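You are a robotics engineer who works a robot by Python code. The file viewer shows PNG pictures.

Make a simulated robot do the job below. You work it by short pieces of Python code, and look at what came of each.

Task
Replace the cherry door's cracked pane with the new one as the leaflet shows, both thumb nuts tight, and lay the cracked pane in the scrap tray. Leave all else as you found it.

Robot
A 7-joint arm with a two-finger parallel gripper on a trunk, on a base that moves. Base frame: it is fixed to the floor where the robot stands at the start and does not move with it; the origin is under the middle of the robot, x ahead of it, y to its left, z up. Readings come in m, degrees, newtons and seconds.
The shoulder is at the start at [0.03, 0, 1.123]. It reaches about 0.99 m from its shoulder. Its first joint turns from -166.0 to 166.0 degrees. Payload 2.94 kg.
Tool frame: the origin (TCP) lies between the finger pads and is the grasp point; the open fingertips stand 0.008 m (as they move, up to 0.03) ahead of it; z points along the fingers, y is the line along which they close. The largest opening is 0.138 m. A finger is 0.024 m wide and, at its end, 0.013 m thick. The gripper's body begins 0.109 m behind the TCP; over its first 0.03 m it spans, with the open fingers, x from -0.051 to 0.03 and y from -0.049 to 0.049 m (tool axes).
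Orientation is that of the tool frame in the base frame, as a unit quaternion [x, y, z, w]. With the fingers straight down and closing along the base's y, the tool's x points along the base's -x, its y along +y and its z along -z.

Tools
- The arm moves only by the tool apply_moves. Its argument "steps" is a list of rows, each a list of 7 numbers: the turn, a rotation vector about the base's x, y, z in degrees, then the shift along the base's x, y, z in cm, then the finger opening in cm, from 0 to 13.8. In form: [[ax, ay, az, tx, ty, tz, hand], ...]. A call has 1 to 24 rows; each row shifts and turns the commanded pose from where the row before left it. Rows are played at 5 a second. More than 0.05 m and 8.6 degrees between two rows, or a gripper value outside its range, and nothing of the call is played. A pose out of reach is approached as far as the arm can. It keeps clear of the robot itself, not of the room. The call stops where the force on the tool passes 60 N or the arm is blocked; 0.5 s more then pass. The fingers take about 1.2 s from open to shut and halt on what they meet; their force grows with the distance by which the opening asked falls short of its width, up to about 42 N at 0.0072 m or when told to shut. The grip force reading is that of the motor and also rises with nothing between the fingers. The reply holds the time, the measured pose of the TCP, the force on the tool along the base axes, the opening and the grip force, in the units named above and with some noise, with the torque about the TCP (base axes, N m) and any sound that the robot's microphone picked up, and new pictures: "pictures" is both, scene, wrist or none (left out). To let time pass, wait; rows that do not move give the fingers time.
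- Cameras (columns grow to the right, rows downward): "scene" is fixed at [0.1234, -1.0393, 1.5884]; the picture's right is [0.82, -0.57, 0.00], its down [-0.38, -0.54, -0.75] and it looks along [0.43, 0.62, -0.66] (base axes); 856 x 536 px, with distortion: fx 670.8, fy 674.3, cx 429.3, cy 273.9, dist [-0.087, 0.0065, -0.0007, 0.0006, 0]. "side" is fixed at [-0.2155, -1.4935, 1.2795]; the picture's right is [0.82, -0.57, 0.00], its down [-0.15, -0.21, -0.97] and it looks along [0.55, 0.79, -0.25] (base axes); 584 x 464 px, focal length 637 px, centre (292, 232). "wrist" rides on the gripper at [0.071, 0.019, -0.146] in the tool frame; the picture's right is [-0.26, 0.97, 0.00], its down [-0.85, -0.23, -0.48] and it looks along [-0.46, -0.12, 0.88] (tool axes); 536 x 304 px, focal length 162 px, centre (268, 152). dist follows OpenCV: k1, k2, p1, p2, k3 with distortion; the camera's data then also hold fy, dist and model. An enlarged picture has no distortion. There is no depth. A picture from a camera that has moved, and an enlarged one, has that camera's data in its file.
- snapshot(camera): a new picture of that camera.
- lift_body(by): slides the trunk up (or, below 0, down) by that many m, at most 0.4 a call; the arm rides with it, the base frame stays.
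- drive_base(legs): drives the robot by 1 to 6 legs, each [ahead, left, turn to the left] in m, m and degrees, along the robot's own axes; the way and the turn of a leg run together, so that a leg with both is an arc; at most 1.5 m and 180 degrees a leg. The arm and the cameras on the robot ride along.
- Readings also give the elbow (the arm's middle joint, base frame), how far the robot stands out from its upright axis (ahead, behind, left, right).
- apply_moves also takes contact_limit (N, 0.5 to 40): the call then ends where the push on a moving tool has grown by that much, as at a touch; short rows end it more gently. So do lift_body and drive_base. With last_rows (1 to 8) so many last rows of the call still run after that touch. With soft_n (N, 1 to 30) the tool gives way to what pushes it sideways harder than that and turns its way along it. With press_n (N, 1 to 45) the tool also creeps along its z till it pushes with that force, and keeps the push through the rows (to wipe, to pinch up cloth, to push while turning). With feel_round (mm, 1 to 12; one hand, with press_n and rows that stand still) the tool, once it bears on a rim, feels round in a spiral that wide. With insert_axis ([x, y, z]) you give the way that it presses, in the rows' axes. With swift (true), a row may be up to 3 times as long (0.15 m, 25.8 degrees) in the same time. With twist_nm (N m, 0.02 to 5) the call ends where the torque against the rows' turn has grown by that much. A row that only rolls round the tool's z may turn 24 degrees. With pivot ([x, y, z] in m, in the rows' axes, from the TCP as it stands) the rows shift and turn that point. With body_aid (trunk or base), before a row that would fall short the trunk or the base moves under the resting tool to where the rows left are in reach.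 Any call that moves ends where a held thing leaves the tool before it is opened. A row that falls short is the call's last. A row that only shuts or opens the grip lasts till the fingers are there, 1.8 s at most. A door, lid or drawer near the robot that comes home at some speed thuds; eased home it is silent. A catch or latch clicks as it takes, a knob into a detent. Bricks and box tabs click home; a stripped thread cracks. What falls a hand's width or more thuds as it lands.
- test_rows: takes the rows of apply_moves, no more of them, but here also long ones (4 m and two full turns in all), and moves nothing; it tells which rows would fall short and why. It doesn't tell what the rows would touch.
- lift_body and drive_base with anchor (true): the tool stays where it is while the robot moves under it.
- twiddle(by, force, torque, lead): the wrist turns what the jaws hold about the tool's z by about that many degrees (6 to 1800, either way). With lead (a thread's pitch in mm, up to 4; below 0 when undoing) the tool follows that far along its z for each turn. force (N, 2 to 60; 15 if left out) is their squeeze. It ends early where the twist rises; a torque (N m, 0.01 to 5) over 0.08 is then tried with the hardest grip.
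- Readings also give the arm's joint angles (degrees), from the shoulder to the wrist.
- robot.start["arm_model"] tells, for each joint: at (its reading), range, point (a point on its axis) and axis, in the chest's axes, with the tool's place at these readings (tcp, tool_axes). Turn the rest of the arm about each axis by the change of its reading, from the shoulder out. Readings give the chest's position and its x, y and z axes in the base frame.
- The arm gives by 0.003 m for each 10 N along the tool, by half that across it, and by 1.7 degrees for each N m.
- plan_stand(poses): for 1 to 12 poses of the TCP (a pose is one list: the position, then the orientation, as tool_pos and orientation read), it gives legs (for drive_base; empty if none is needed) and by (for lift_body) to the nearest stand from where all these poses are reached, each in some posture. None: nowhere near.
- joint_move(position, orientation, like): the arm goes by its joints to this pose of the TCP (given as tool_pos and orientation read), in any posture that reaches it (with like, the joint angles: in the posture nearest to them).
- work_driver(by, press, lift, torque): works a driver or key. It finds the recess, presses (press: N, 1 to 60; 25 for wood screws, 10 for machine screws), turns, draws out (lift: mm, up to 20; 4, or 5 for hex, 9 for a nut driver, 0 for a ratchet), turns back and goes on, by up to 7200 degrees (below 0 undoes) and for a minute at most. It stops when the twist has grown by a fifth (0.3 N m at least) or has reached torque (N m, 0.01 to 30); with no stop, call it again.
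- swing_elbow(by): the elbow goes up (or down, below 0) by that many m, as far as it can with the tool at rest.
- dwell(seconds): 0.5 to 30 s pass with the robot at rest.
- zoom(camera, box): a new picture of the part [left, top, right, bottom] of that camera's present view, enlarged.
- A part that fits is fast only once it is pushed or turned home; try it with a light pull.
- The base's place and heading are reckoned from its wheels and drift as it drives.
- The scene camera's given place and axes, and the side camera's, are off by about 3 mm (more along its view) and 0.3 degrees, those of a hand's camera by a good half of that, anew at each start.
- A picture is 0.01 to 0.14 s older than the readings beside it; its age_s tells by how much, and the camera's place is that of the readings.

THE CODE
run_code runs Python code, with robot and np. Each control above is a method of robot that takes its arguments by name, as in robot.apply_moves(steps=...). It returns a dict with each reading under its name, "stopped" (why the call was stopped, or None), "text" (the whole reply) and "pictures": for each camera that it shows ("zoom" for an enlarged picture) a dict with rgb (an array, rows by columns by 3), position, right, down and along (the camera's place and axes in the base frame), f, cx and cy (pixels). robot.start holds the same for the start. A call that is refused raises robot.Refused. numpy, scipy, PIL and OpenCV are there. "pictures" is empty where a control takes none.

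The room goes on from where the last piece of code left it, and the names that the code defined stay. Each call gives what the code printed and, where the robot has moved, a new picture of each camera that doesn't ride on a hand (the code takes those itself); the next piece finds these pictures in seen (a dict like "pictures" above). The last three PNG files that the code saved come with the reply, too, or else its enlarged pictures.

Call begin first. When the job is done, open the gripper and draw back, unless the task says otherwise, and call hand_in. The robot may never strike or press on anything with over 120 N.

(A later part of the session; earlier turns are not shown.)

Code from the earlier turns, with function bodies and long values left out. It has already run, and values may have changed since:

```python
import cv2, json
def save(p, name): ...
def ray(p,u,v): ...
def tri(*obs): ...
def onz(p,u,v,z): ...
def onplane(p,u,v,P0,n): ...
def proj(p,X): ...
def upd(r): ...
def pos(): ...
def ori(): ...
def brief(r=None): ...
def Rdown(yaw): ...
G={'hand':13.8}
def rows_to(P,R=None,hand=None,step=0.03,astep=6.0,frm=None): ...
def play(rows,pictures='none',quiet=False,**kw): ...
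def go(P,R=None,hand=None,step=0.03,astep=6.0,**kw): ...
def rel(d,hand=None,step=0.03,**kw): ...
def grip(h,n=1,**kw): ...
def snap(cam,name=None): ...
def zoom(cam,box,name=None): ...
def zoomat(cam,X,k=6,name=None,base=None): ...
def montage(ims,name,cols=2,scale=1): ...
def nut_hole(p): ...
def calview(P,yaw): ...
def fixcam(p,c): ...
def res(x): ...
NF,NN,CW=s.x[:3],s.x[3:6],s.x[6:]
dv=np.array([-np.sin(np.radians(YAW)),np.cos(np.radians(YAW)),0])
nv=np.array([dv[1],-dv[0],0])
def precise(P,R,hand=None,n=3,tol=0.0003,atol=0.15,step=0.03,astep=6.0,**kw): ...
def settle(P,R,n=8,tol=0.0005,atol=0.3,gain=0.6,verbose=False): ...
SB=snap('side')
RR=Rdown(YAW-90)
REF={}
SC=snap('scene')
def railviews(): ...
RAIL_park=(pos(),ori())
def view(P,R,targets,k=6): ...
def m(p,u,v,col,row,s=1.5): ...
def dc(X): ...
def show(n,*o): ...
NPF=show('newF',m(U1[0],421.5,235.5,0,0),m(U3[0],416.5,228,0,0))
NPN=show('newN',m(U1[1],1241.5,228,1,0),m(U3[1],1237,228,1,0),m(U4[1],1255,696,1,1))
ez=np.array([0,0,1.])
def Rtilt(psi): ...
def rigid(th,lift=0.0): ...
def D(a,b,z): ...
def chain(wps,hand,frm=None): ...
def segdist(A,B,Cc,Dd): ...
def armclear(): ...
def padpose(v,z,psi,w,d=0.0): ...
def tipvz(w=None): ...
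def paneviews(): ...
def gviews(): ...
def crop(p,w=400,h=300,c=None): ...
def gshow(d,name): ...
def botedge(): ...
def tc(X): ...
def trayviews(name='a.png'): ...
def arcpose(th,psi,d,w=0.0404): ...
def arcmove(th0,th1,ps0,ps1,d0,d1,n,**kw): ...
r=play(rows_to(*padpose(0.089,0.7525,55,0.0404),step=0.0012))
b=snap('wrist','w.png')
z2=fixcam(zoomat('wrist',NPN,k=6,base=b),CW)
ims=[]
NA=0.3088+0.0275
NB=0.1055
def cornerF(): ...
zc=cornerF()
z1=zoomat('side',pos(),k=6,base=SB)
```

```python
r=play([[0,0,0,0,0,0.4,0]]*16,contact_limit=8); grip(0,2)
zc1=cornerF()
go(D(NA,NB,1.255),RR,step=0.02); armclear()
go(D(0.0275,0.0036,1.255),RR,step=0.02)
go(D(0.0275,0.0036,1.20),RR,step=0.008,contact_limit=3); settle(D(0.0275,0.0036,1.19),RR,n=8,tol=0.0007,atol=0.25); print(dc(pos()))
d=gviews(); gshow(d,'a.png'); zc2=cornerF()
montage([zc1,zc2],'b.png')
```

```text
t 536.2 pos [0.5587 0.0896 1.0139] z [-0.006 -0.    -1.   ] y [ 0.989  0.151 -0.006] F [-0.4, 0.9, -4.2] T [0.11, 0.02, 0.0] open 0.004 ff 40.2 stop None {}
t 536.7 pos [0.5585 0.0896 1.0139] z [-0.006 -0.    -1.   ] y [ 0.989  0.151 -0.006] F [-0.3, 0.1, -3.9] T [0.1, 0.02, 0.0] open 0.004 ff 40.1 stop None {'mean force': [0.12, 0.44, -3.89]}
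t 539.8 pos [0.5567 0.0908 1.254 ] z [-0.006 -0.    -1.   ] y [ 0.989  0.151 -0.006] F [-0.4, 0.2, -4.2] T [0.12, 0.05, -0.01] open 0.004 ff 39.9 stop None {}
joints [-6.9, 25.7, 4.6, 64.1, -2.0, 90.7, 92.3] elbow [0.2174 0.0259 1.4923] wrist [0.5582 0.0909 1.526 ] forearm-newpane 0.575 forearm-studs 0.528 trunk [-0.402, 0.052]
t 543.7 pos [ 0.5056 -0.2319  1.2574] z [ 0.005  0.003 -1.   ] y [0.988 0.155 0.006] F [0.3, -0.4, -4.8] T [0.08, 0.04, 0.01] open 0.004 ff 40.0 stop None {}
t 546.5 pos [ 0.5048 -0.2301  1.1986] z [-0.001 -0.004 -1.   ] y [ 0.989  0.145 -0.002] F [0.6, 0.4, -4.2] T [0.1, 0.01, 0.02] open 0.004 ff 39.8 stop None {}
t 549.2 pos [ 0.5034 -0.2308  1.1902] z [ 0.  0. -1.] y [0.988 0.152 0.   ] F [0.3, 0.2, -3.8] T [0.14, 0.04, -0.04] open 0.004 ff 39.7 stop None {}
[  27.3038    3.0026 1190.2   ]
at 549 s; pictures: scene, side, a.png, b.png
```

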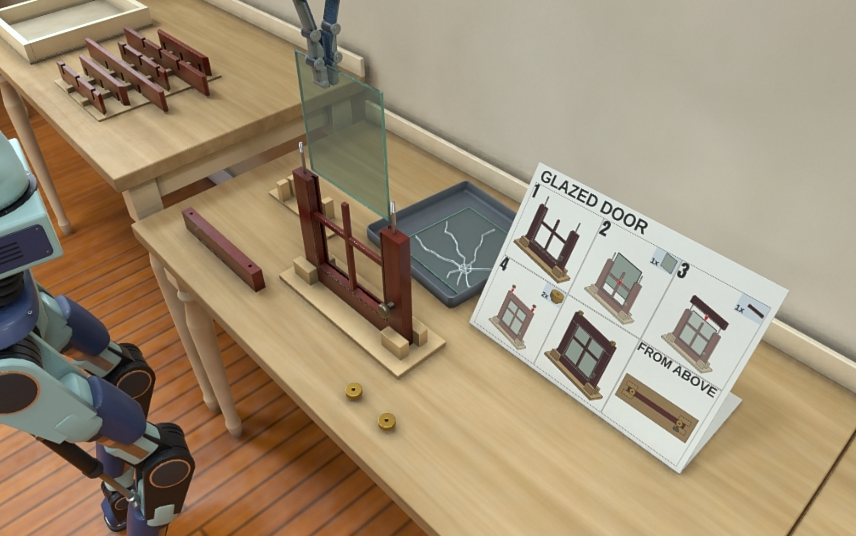

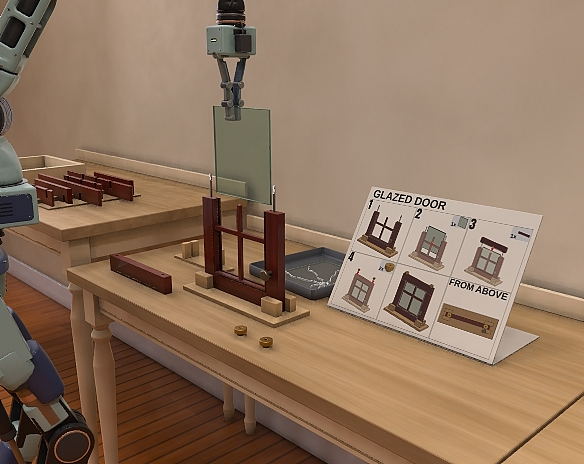

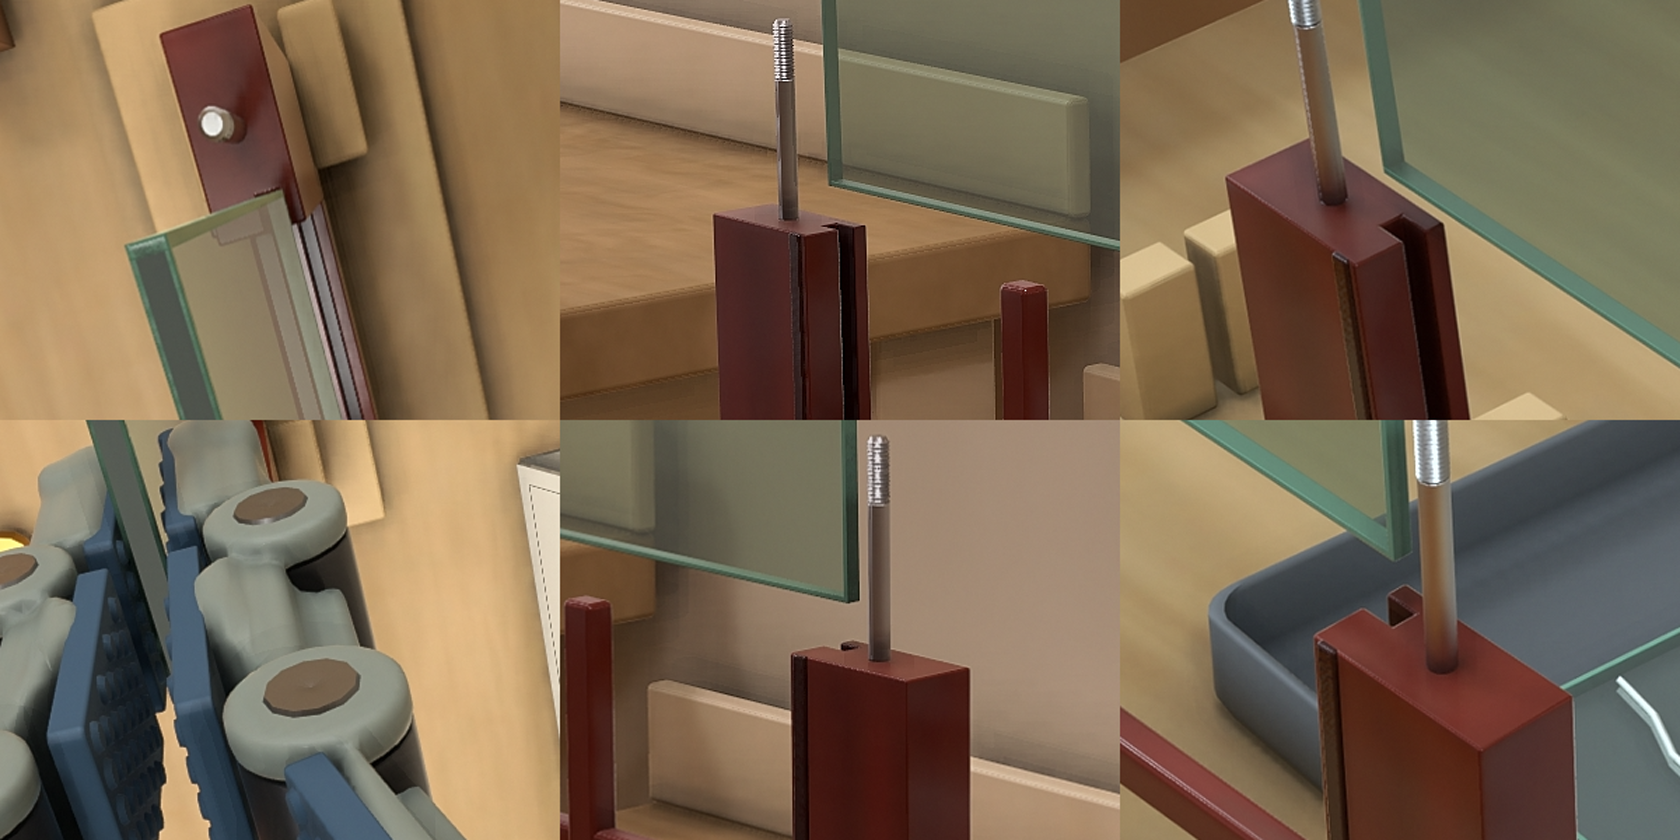

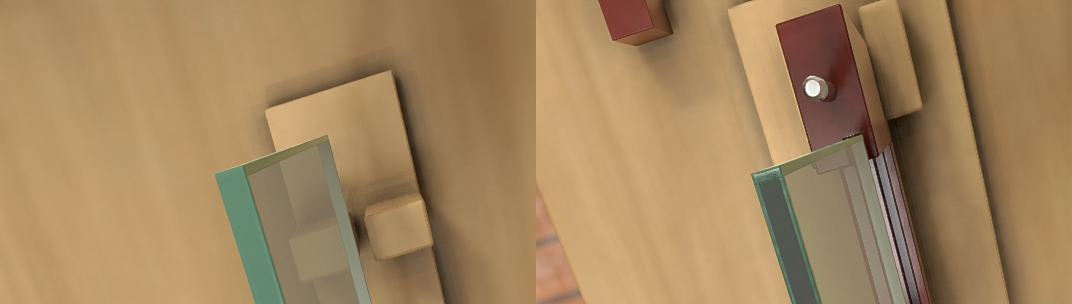

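```python
play([[0,0,0,0,0,-0.2,0]]*5,contact_limit=2.5); grip(0,3); print(dc(pos()))
CEN=dict(wF=(268,152),siF=(292,232),scF=(428,268),siN=(292,232),scN=(428,268))
def big(p,c,w=100,h=100,s=4):
    im=p['rgb'][c[1]-h//2:c[1]+h//2,c[0]-w//2:c[0]+w//2]
    return cv2.resize(im,None,fx=s,fy=s,interpolation=cv2.INTER_CUBIC)
def gcmp(ds,name):
    ims=[]
    for d in ds: ims+=[big(d[k],CEN[k],80,90) for k in ('wF','siF','scF','siN','scN')]
    montage(ims,name,cols=5)
CEN.update(wF=(262,148),siF=(290,238),scF=(428,270),siN=(297,240),scN=(428,258))
d=gviews(); gcmp([REF['g0'],REF['g1'],d],'a.png')
```

```text
t 550.6 pos [ 0.5047 -0.2306  1.1818] z [ 0.  0. -1.] y [0.988 0.152 0.   ] F [0.0, 1.0, -5.0] T [0.12, 0.02, 0.03] open 0.004 ff 39.5 stop None {}
t 551.2 pos [ 0.5046 -0.2307  1.182 ] z [ 0.  0. -1.] y [0.988 0.152 0.   ] F [-0.7, -0.6, -4.7] T [0.08, 0.0, -0.01] open 0.004 ff 39.7 stop None {'mean force': [0.25, -0.29, -3.92]}
[  27.2212    4.2039 1182.    ]
at 551 s; pictures: scene, side, a.png
```

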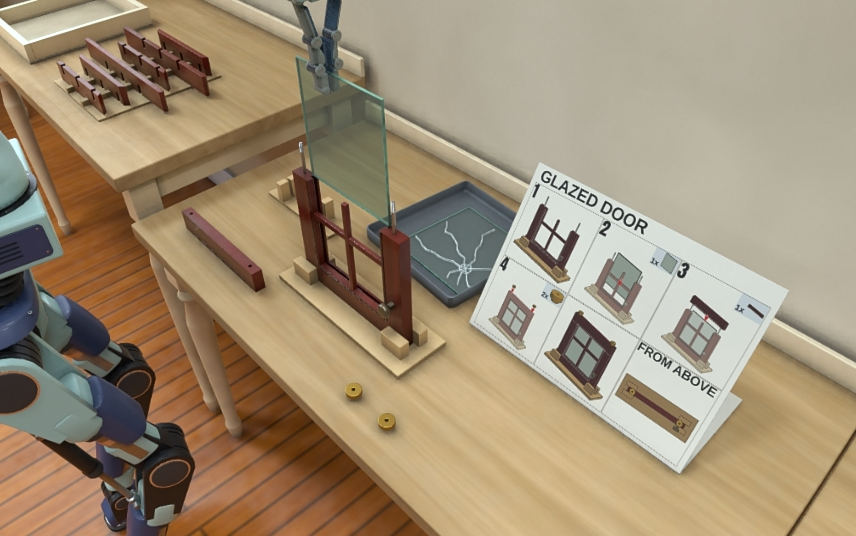

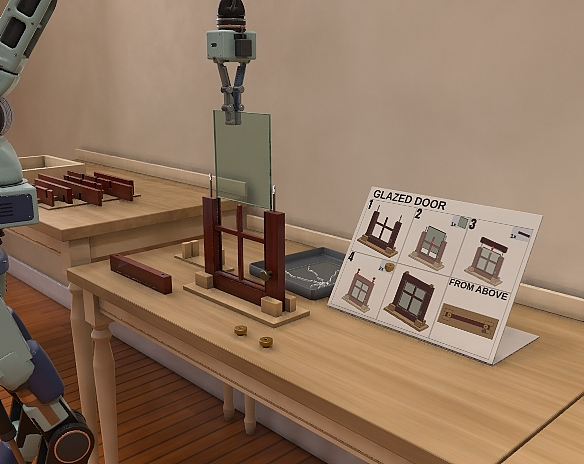

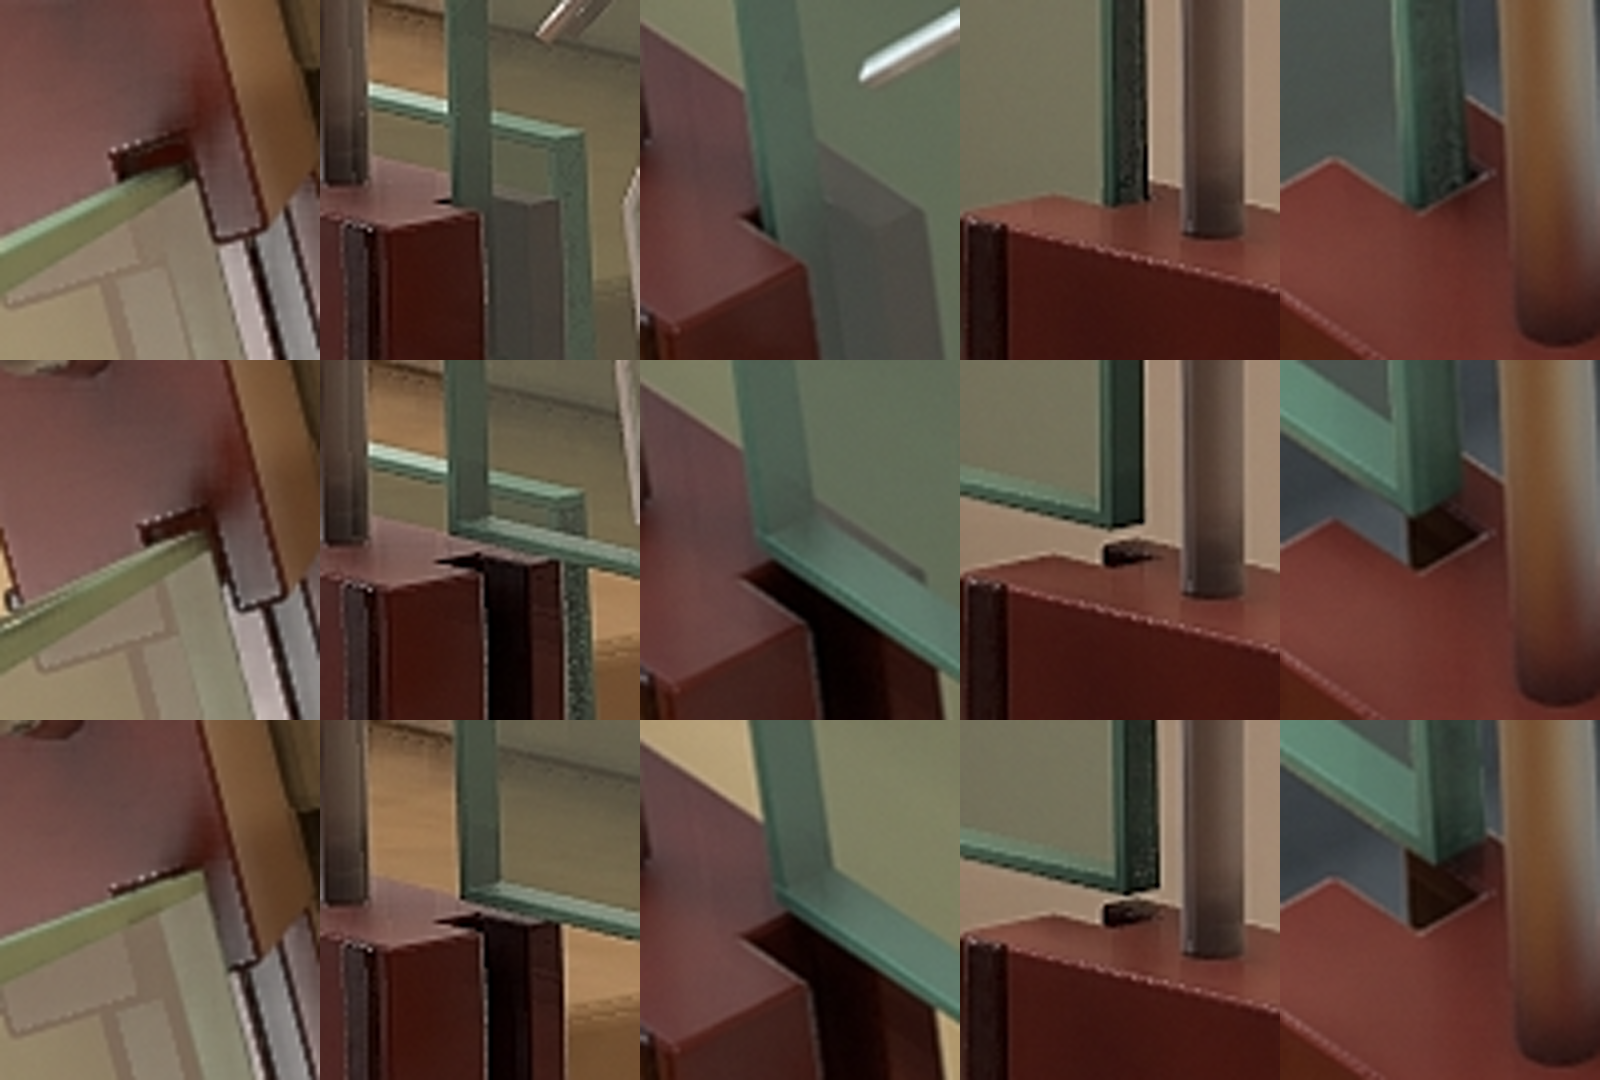

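```python
def nudge(a=0,b=0,z=0,yaw=0,ra=0,rb=0,**kw):
    h=G['hand']; rv=ez*yaw+dv*ra+nv*rb
    r=play([list(map(float,np.r_[rv,(dv*a+nv*b+ez*z)*0.1,h]))]+[[0,0,0,0,0,0,h]]*3,**kw); print(dc(pos())); return r
nudge(a=-0.3,b=-2.2)
d=gviews(); gcmp([REF['g1'],d],'a.png')
```

```text
t 552.1 pos [ 0.5029 -0.232   1.1806] z [ 0.  0. -1.] y [0.988 0.152 0.   ] F [0.8, -0.5, -3.9] T [0.09, 0.03, 0.03] open 0.004 ff 39.6 stop None {'mean force': [0.11, 0.0, -3.63]}
[  26.1933    2.3268 1180.6   ]
at 552 s; pictures: scene, side, a.png
```

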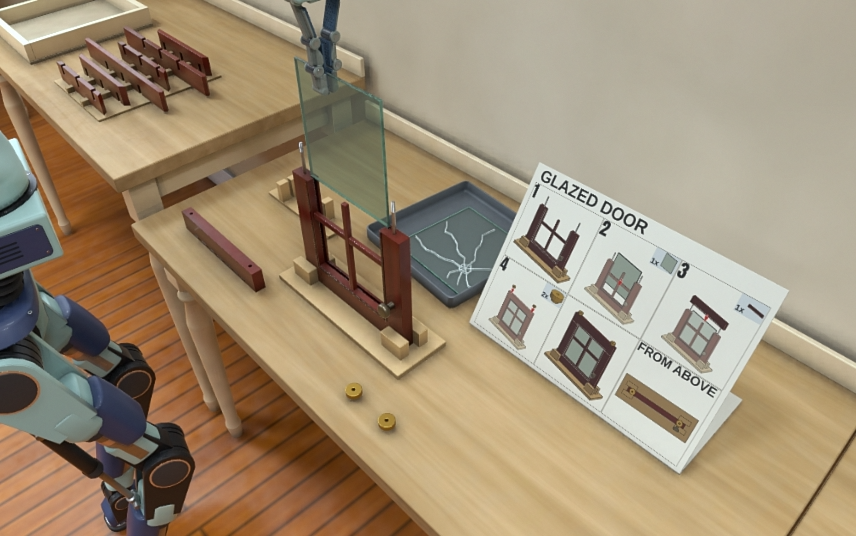

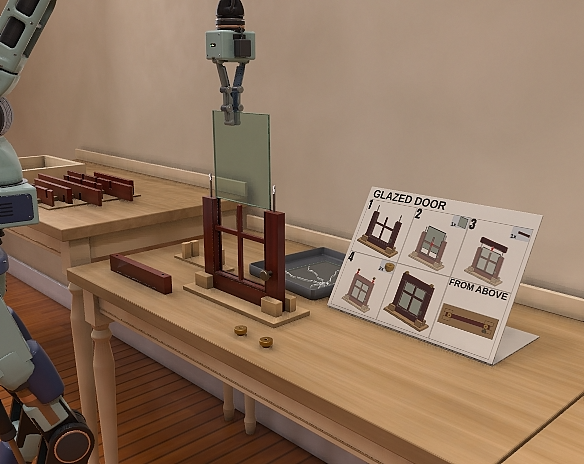

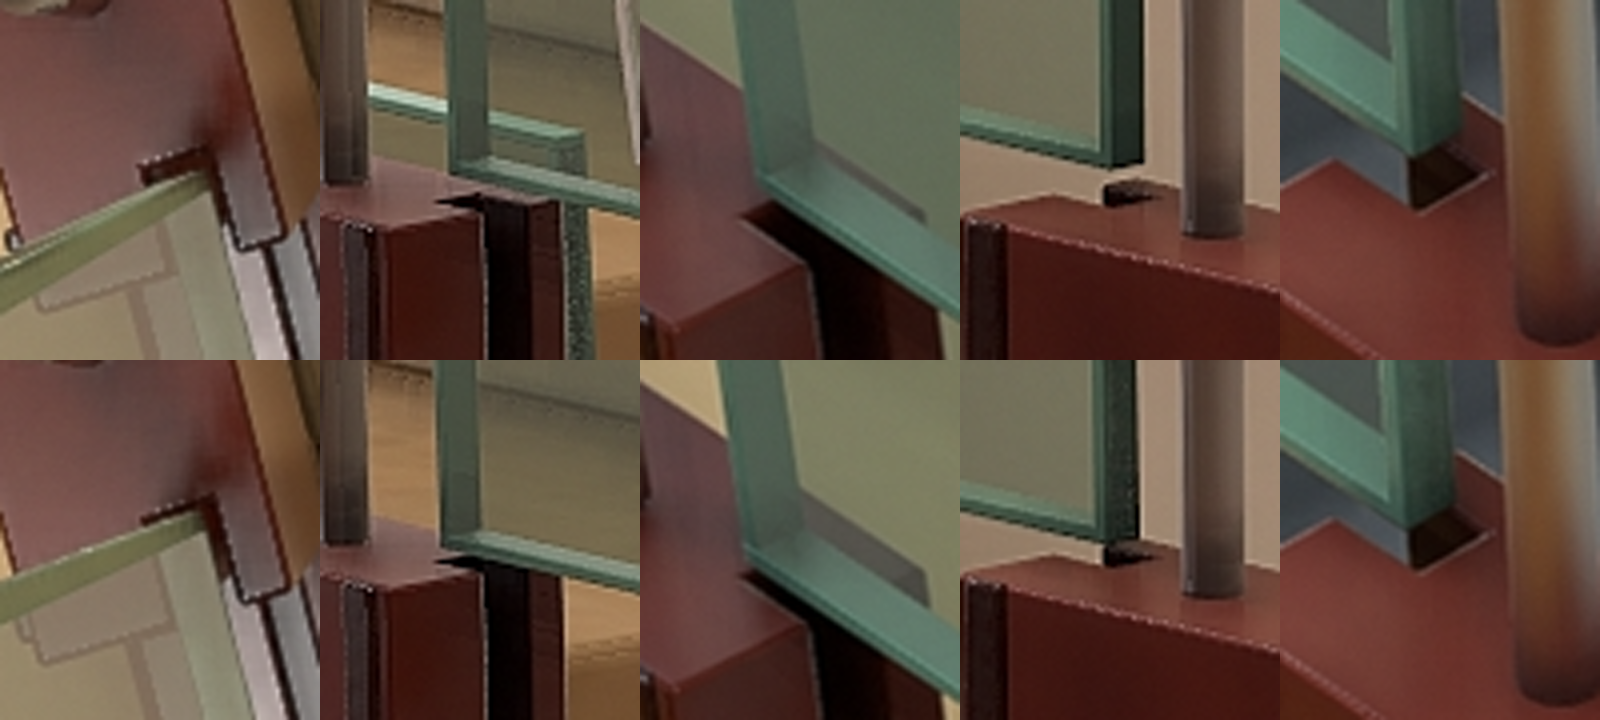

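```python
r=play([[0,0,0,0,0,-0.1,0]]*12,contact_limit=2.5); grip(0,3); print(dc(pos()))
d=gviews(); gcmp([REF['g0'],d],'a.png')
```

```text
t 554.9 pos [ 0.5019 -0.2309  1.1693] z [ 0.  0. -1.] y [0.988 0.152 0.   ] F [-0.1, 0.3, -3.2] T [0.11, 0.0, 0.05] open 0.004 ff 40.2 stop None {}
t 555.6 pos [ 0.5019 -0.2309  1.1695] z [ 0.  0. -1.] y [0.988 0.152 0.   ] F [-0.4, 0.2, -3.7] T [0.12, -0.01, 0.02] open 0.004 ff 39.1 stop None {'mean force': [0.28, -0.07, -3.91]}
[  27.4319    1.5047 1169.5   ]
at 556 s; pictures: scene, side, a.png
```

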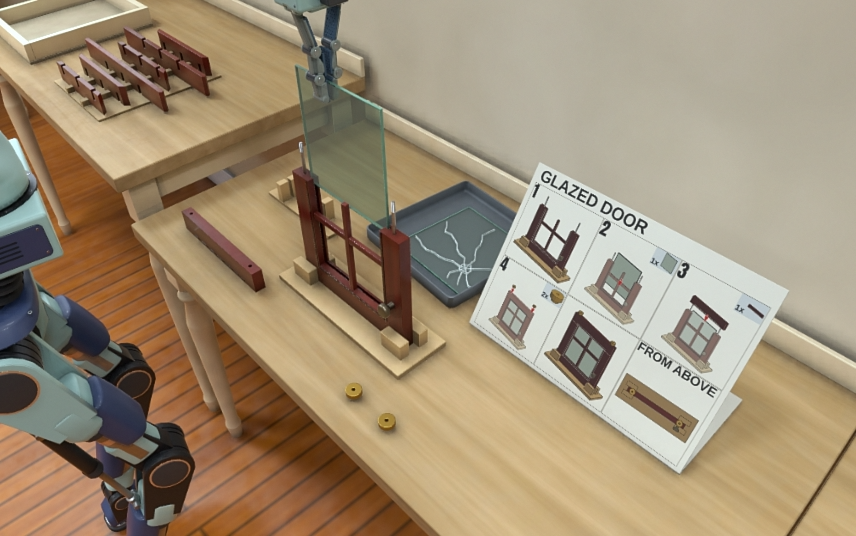

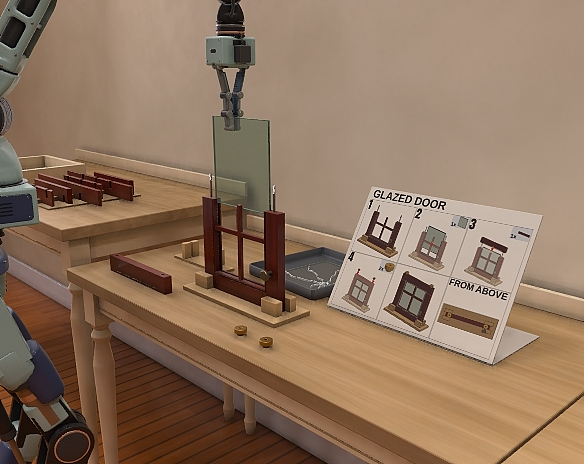

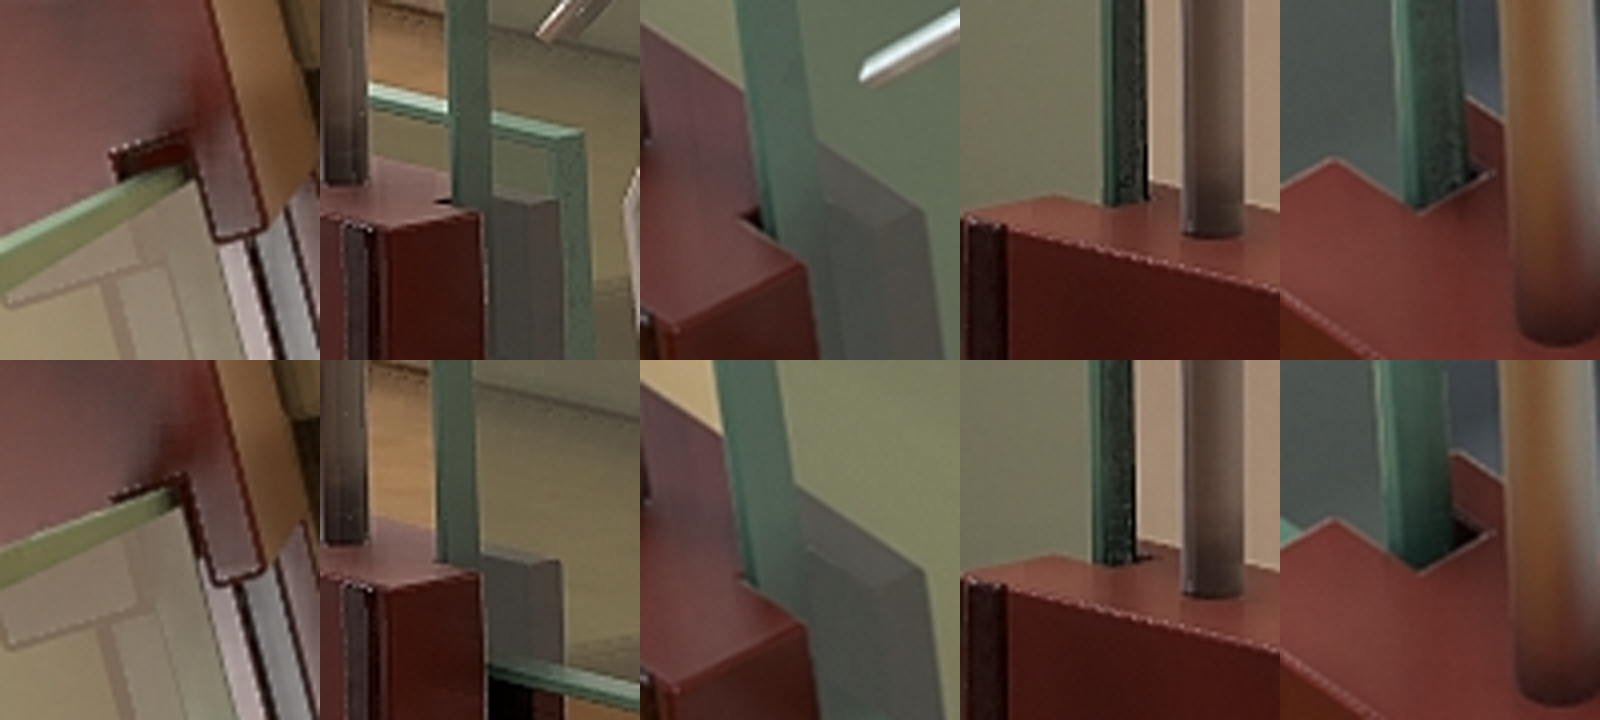

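```python
r=go(D(0.027,0.0030,1.09),None,step=0.005,contact_limit=4); grip(0,3); print(dc(pos()))
if not r['stopped']:
    r=go(D(0.027,0.0033,1.012),None,step=0.005,contact_limit=4); grip(0,3); print(dc(pos()))
z1=zoomat('side',D(0.0,0,0.98),k=6,base=SB); z2=zoomat('scene',D(0.0,0,0.83),k=6,base=SC)
montage([z1,z2],'a.png')
```

```text
t 559.2 pos [ 0.5038 -0.2316  1.0891] z [-0.003 -0.    -1.   ] y [ 0.988  0.152 -0.003] F [-0.7, -0.2, -3.5] T [0.06, 0.11, -0.06] open 0.004 ff 40.0 stop None {}
t 559.9 pos [ 0.5038 -0.2315  1.0891] z [-0.003 -0.    -1.   ] y [ 0.988  0.152 -0.003] F [-0.4, 0.0, -4.7] T [0.06, 0.07, -0.04] open 0.004 ff 40.0 stop None {'mean force': [-0.33, -0.21, -3.75]}
[  26.5514    3.2921 1089.1   ]
t 563.6 pos [ 0.5042 -0.231   1.0121] z [ 0.  0. -1.] y [0.988 0.152 0.   ] F [0.5, 0.7, -4.5] T [0.1, -0.03, -0.05] open 0.004 ff 39.4 stop None {}
t 564.3 pos [ 0.5041 -0.2309  1.0122] z [ 0.  0. -1.] y [0.988 0.152 0.   ] F [0.1, -0.4, -3.0] T [0.13, 0.02, -0.01] open 0.004 ff 40.2 stop None {'mean force': [0.14, 0.2, -4.11]}
[  27.0991    3.6794 1012.2   ]
at 564 s; pictures: scene, side, a.png
```

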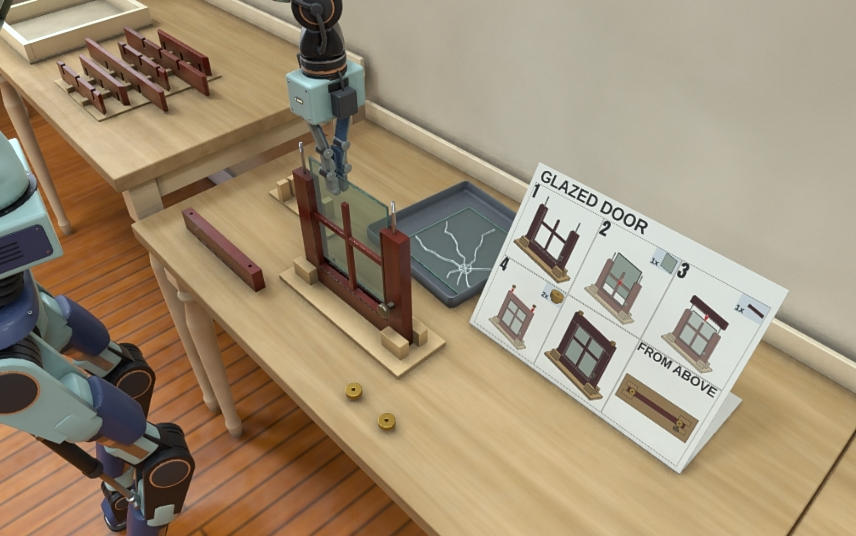

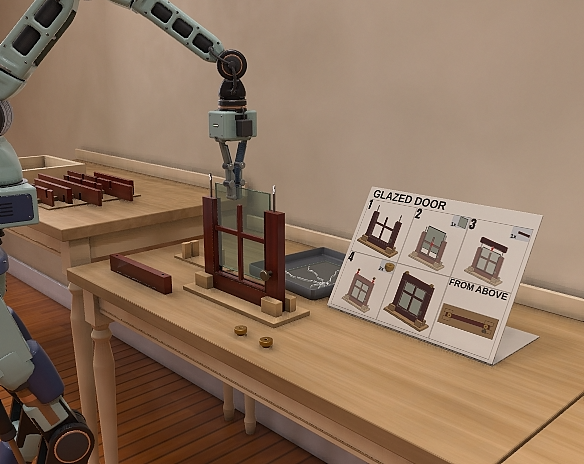

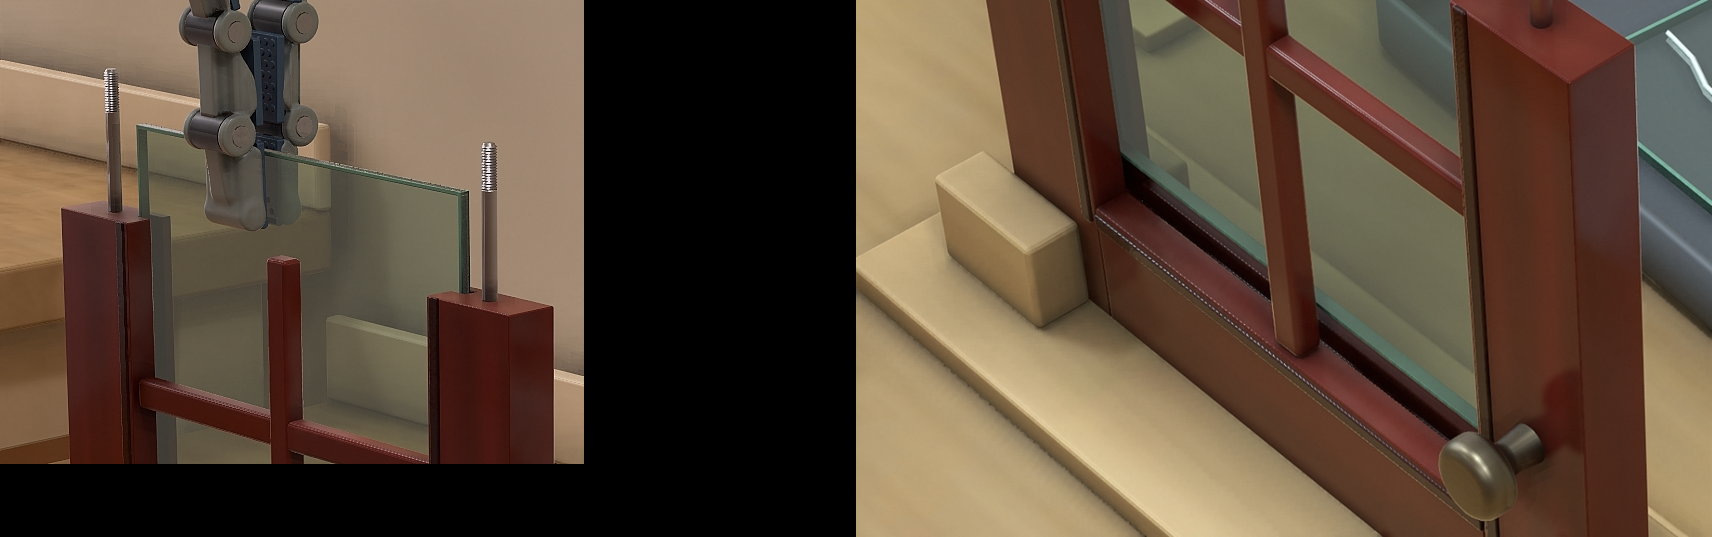

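```python
r=play([[0,0,0,0,0,-0.12,0]]*22,contact_limit=4.5); grip(0,3); print(dc(pos()))
d=gviews()
montage([REF['r1']['siN'],zoomat('side',NN,k=6,base=SB)],'a.png')
zoomat('scene',D(0.0,0,0.83),k=6,base=SC,name='b.png')
```

```text
t 568.7 pos [ 0.504  -0.2302  0.9918] z [ 0.  0. -1.] y [0.988 0.152 0.   ] F [0.1, -1.2, -3.1] T [0.1, 0.07, 0.0] open 0.004 ff 39.6 stop stopped in row 19: the force on the tool changed by as much as was asked; the commanded pose now lies on the row's line, as far along as the tool got {}
t 569.4 pos [ 0.504  -0.2302  0.9918] z [ 0.  0. -1.] y [0.988 0.152 0.   ] F [-0.1, 0.5, -2.7] T [0.02, 0.0, 0.01] open 0.004 ff 40.0 stop None {'mean force': [-0.25, 0.17, -2.51]}
[ 27.8062   3.6864 991.8   ]
at 569 s; pictures: scene, side, a.png, b.png
```

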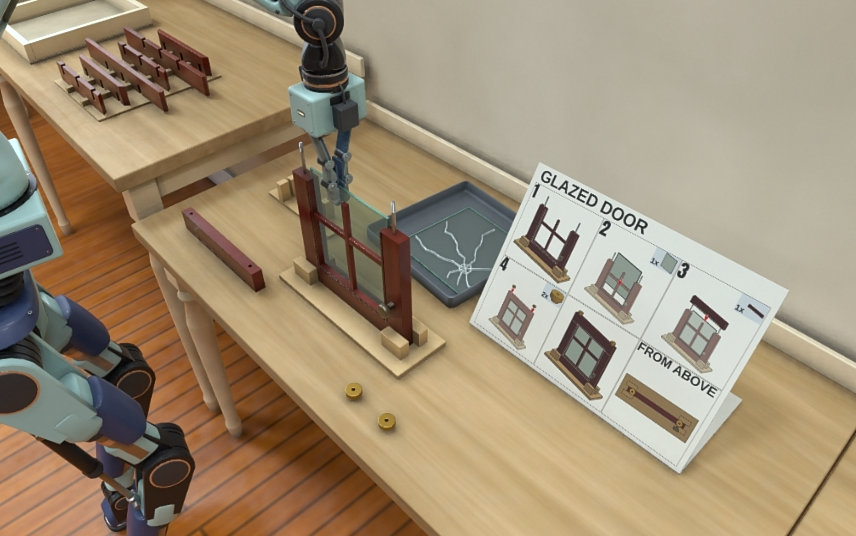

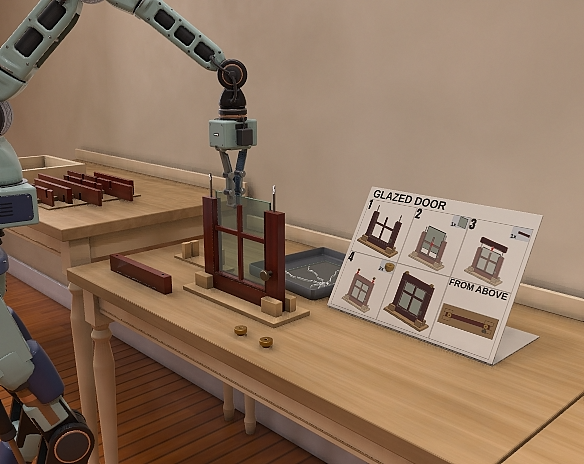

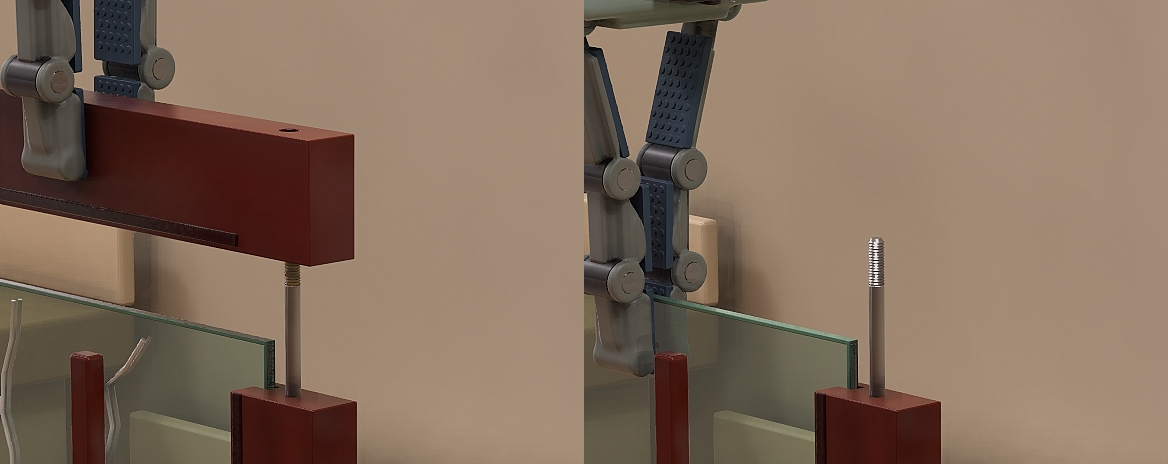

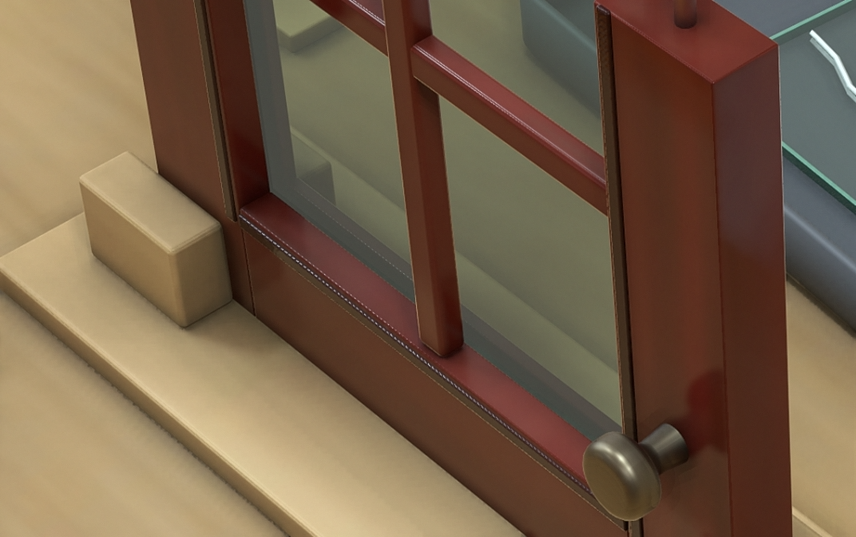

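```python
grip(0.9,1,quiet=True); grip(2.5,2)
rel([0,0,0.05],step=0.01,contact_limit=4); rel([0,0,0.06])
montage([REF['r1']['siF'],zoomat('side',NF,k=6,base=SB),REF['r1']['siN'],zoomat('side',NN,k=6,base=SB)],'a.png')
Pp=RAIL_park[0]
go([Pp[0],Pp[1],1.10],RR,hand=4.5)
r=upd(robot.lift_body(by=-0.06,anchor=True)); print(r['trunk travel left (down, up)'])
go([Pp[0],Pp[1],0.84],RR); settle([Pp[0],Pp[1],0.84],RR,n=4,tol=0.001,atol=0.4)
go(Pp+[0,0,0.003],None,step=0.01,contact_limit=4); settle(Pp,RAIL_park[1],n=8,tol=0.0007,atol=0.3); print(Pp)
zz=zoom('wrist',[178,0,268,51]); montage([REF['rpark_w'],zz],'b.png')
```

```text
t 571.1 pos [ 0.504  -0.2302  0.9918] z [ 0.  0. -1.] y [0.988 0.152 0.   ] F [0.6, 0.0, 0.0] T [0.02, 0.01, 0.0] open 0.0251 ff 0.0 stop None {'mean force': [-0.05, 0.04, 0.3]}
t 573.5 pos [ 0.5035 -0.2308  1.0413] z [ 0.  0. -1.] y [0.988 0.152 0.   ] F [0.5, -0.4, -0.7] T [0.02, 0.01, -0.02] open 0.0246 ff 0.1 stop None {}
t 574.5 pos [ 0.5031 -0.2324  1.1014] z [ 0.  0. -1.] y [0.988 0.152 0.   ] F [-0.1, 0.1, -0.2] T [0.0, 0.01, -0.02] open 0.0252 ff 0.1 stop None {}
t 576.9 pos [0.3647 0.026  1.1004] z [ 0.002 -0.004 -1.   ] y [0.988 0.155 0.001] F [0.0, -0.5, -0.3] T [0.01, 0.03, 0.01] open 0.0453 ff 0.8 stop None {}
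[-0.341, 0.113]
t 580.7 pos [0.3632 0.0245 0.8401] z [-0.001 -0.002 -1.   ] y [ 0.988  0.152 -0.002] F [-0.9, -0.1, 0.9] T [0.0, 0.01, -0.01] open 0.0448 ff 0.1 stop None {}
t 582.6 pos [0.364  0.0268 0.8406] z [-0.001 -0.002 -1.   ] y [ 0.988  0.152 -0.002] F [0.4, -1.1, 0.1] T [0.01, -0.01, 0.03] open 0.0452 ff 0.0 stop None {}
t 585.0 pos [0.3624 0.0245 0.788 ] z [-0.001 -0.002 -1.   ] y [ 0.988  0.152 -0.002] F [-0.4, 1.2, -0.4] T [0.04, 0.01, -0.02] open 0.0452 ff 0.2 stop None {}
t 587.8 pos [0.3635 0.0251 0.7862] z [ 0.006  0.    -1.   ] y [0.988 0.155 0.006] F [-0.5, -0.5, 0.1] T [0.01, 0.02, 0.0] open 0.0451 ff 1.0 stop None {}
[0.3632 0.0257 0.786 ]
at 588 s; pictures: scene, side, a.png, b.png
```

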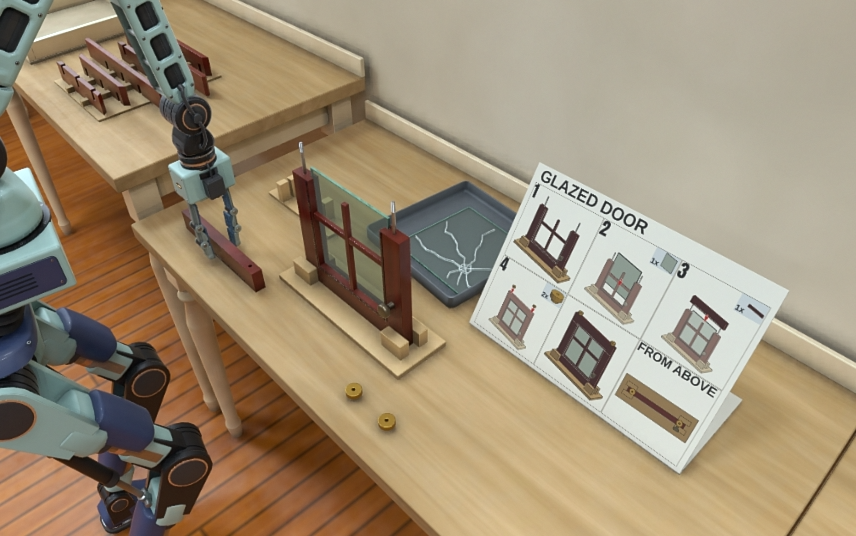

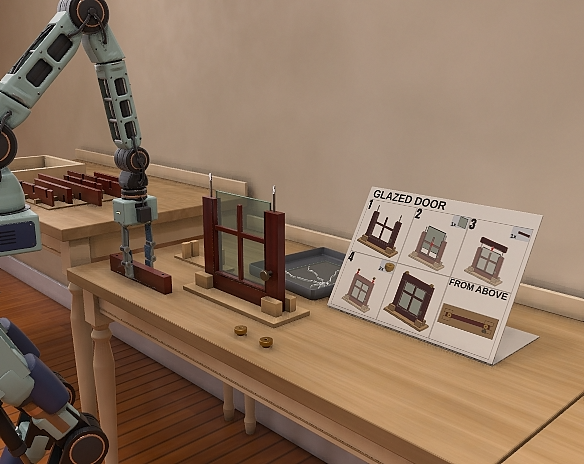

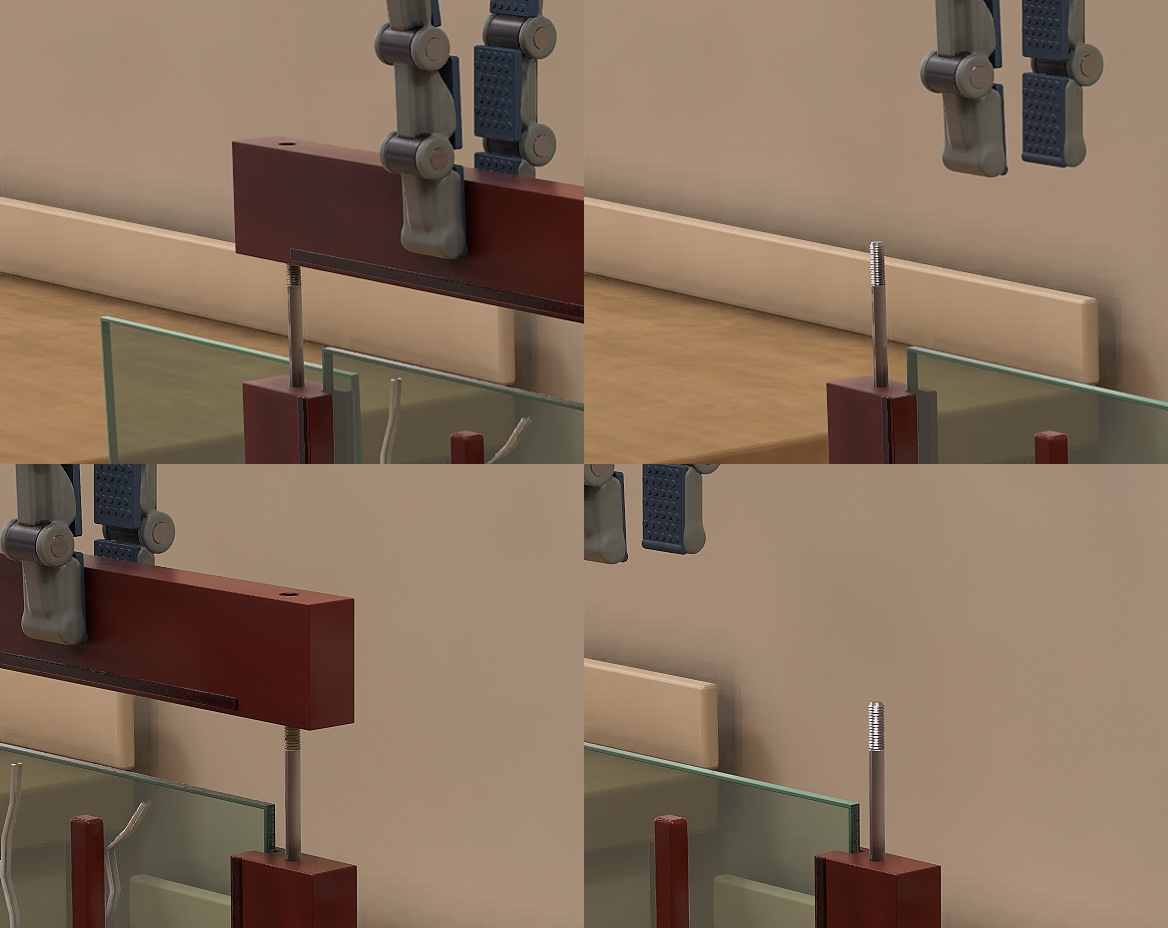

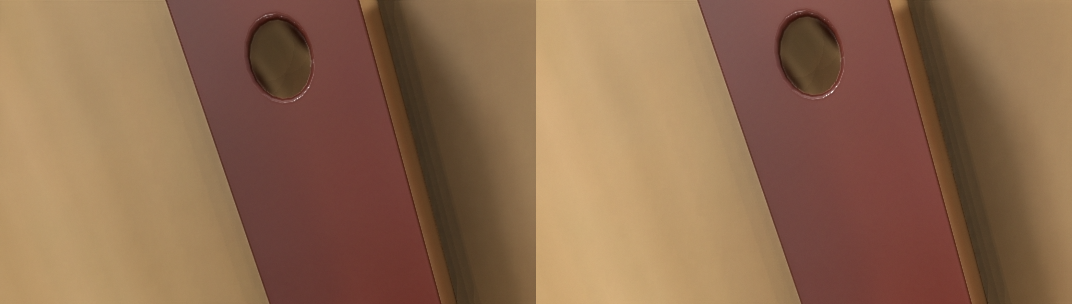

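```python
grip(2.6,1,quiet=True); grip(0,1); grip(0,2)
rel([0,0,0.04],step=0.008); 
go([Pp[0],Pp[1],1.115],RR)
r=upd(robot.lift_body(by=0.08,anchor=True)); print(r['trunk travel left (down, up)'])
go([0.40,-0.20,1.118],RR)
P2,R2=REF['r2']['pose']
go(P2+[0,0,0.03],R2,step=0.02)
go(P2+[0,0,0.006],R2,step=0.006,contact_limit=3); settle(P2+[0,0,0.002],R2,n=8,tol=0.0007,atol=0.25); print(P2)
d=railviews()
def rcmp(ds,name):
    ims=[]
    for d in ds:
        ims+=[big(d['siF'],(270,225),110,110,3),big(d['siN'],(320,225),110,110,3),big(d['scF'],(370,250),110,110,3),big(d['scN'],(480,310),110,110,3),big(d['w'],(280,60),110,110,3)]
    montage(ims,name,cols=5)
rcmp([REF['r1'],REF['r2'],d],'a.png')
```

```text
t 589.4 pos [0.3633 0.0254 0.7862] z [ 0.006  0.    -1.   ] y [0.988 0.155 0.006] F [0.5, -1.3, 0.9] T [-0.16, -0.03, -0.04] open 0.0221 ff 41.8 stop None {'mean force': [-0.01, -0.31, -0.1]}
t 589.9 pos [0.3633 0.0253 0.7862] z [ 0.006  0.    -1.   ] y [0.988 0.155 0.006] F [-0.1, -0.9, 0.9] T [0.23, 0.02, 0.05] open 0.0221 ff 42.0 stop None {'mean force': [0.02, 0.18, 0.74]}
t 591.5 pos [0.3623 0.0271 0.8268] z [ 0.006  0.    -1.   ] y [0.988 0.155 0.006] F [0.3, 1.0, -2.2] T [-0.01, 0.05, -0.02] open 0.0221 ff 41.5 stop None {}
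t 594.0 pos [0.3648 0.0241 1.1155] z [-0.001 -0.002 -1.   ] y [ 0.988  0.152 -0.002] F [-0.6, -0.2, -1.8] T [-0.01, 0.02, -0.01] open 0.0221 ff 41.9 stop None {}
[-0.421, 0.033]
t 598.0 pos [ 0.4011 -0.2009  1.1176] z [ 0.004  0.002 -1.   ] y [0.99  0.144 0.004] F [0.0, -1.0, -2.2] T [-0.01, 0.06, -0.04] open 0.0221 ff 42.0 stop None {}
t 599.7 pos [ 0.5036 -0.2555  1.1156] z [ 0.002 -0.001 -1.   ] y [0.988 0.155 0.001] F [-0.2, 0.0, -1.7] T [-0.03, 0.01, -0.03] open 0.0221 ff 41.7 stop None {}
t 601.1 pos [ 0.5042 -0.259   1.0891] z [ 0.002 -0.001 -1.   ] y [0.988 0.155 0.001] F [-0.1, 0.1, -1.5] T [-0.03, -0.01, 0.0] open 0.0221 ff 41.4 stop None {}
t 605.1 pos [ 0.5045 -0.2582  1.0853] z [ 0.003  0.    -1.   ] y [0.988 0.152 0.003] F [-0.4, -0.2, -1.0] T [-0.02, -0.02, 0.02] open 0.0221 ff 42.2 stop None {}
[ 0.5042 -0.2584  1.0838]
at 605 s; pictures: scene, side, a.png
```

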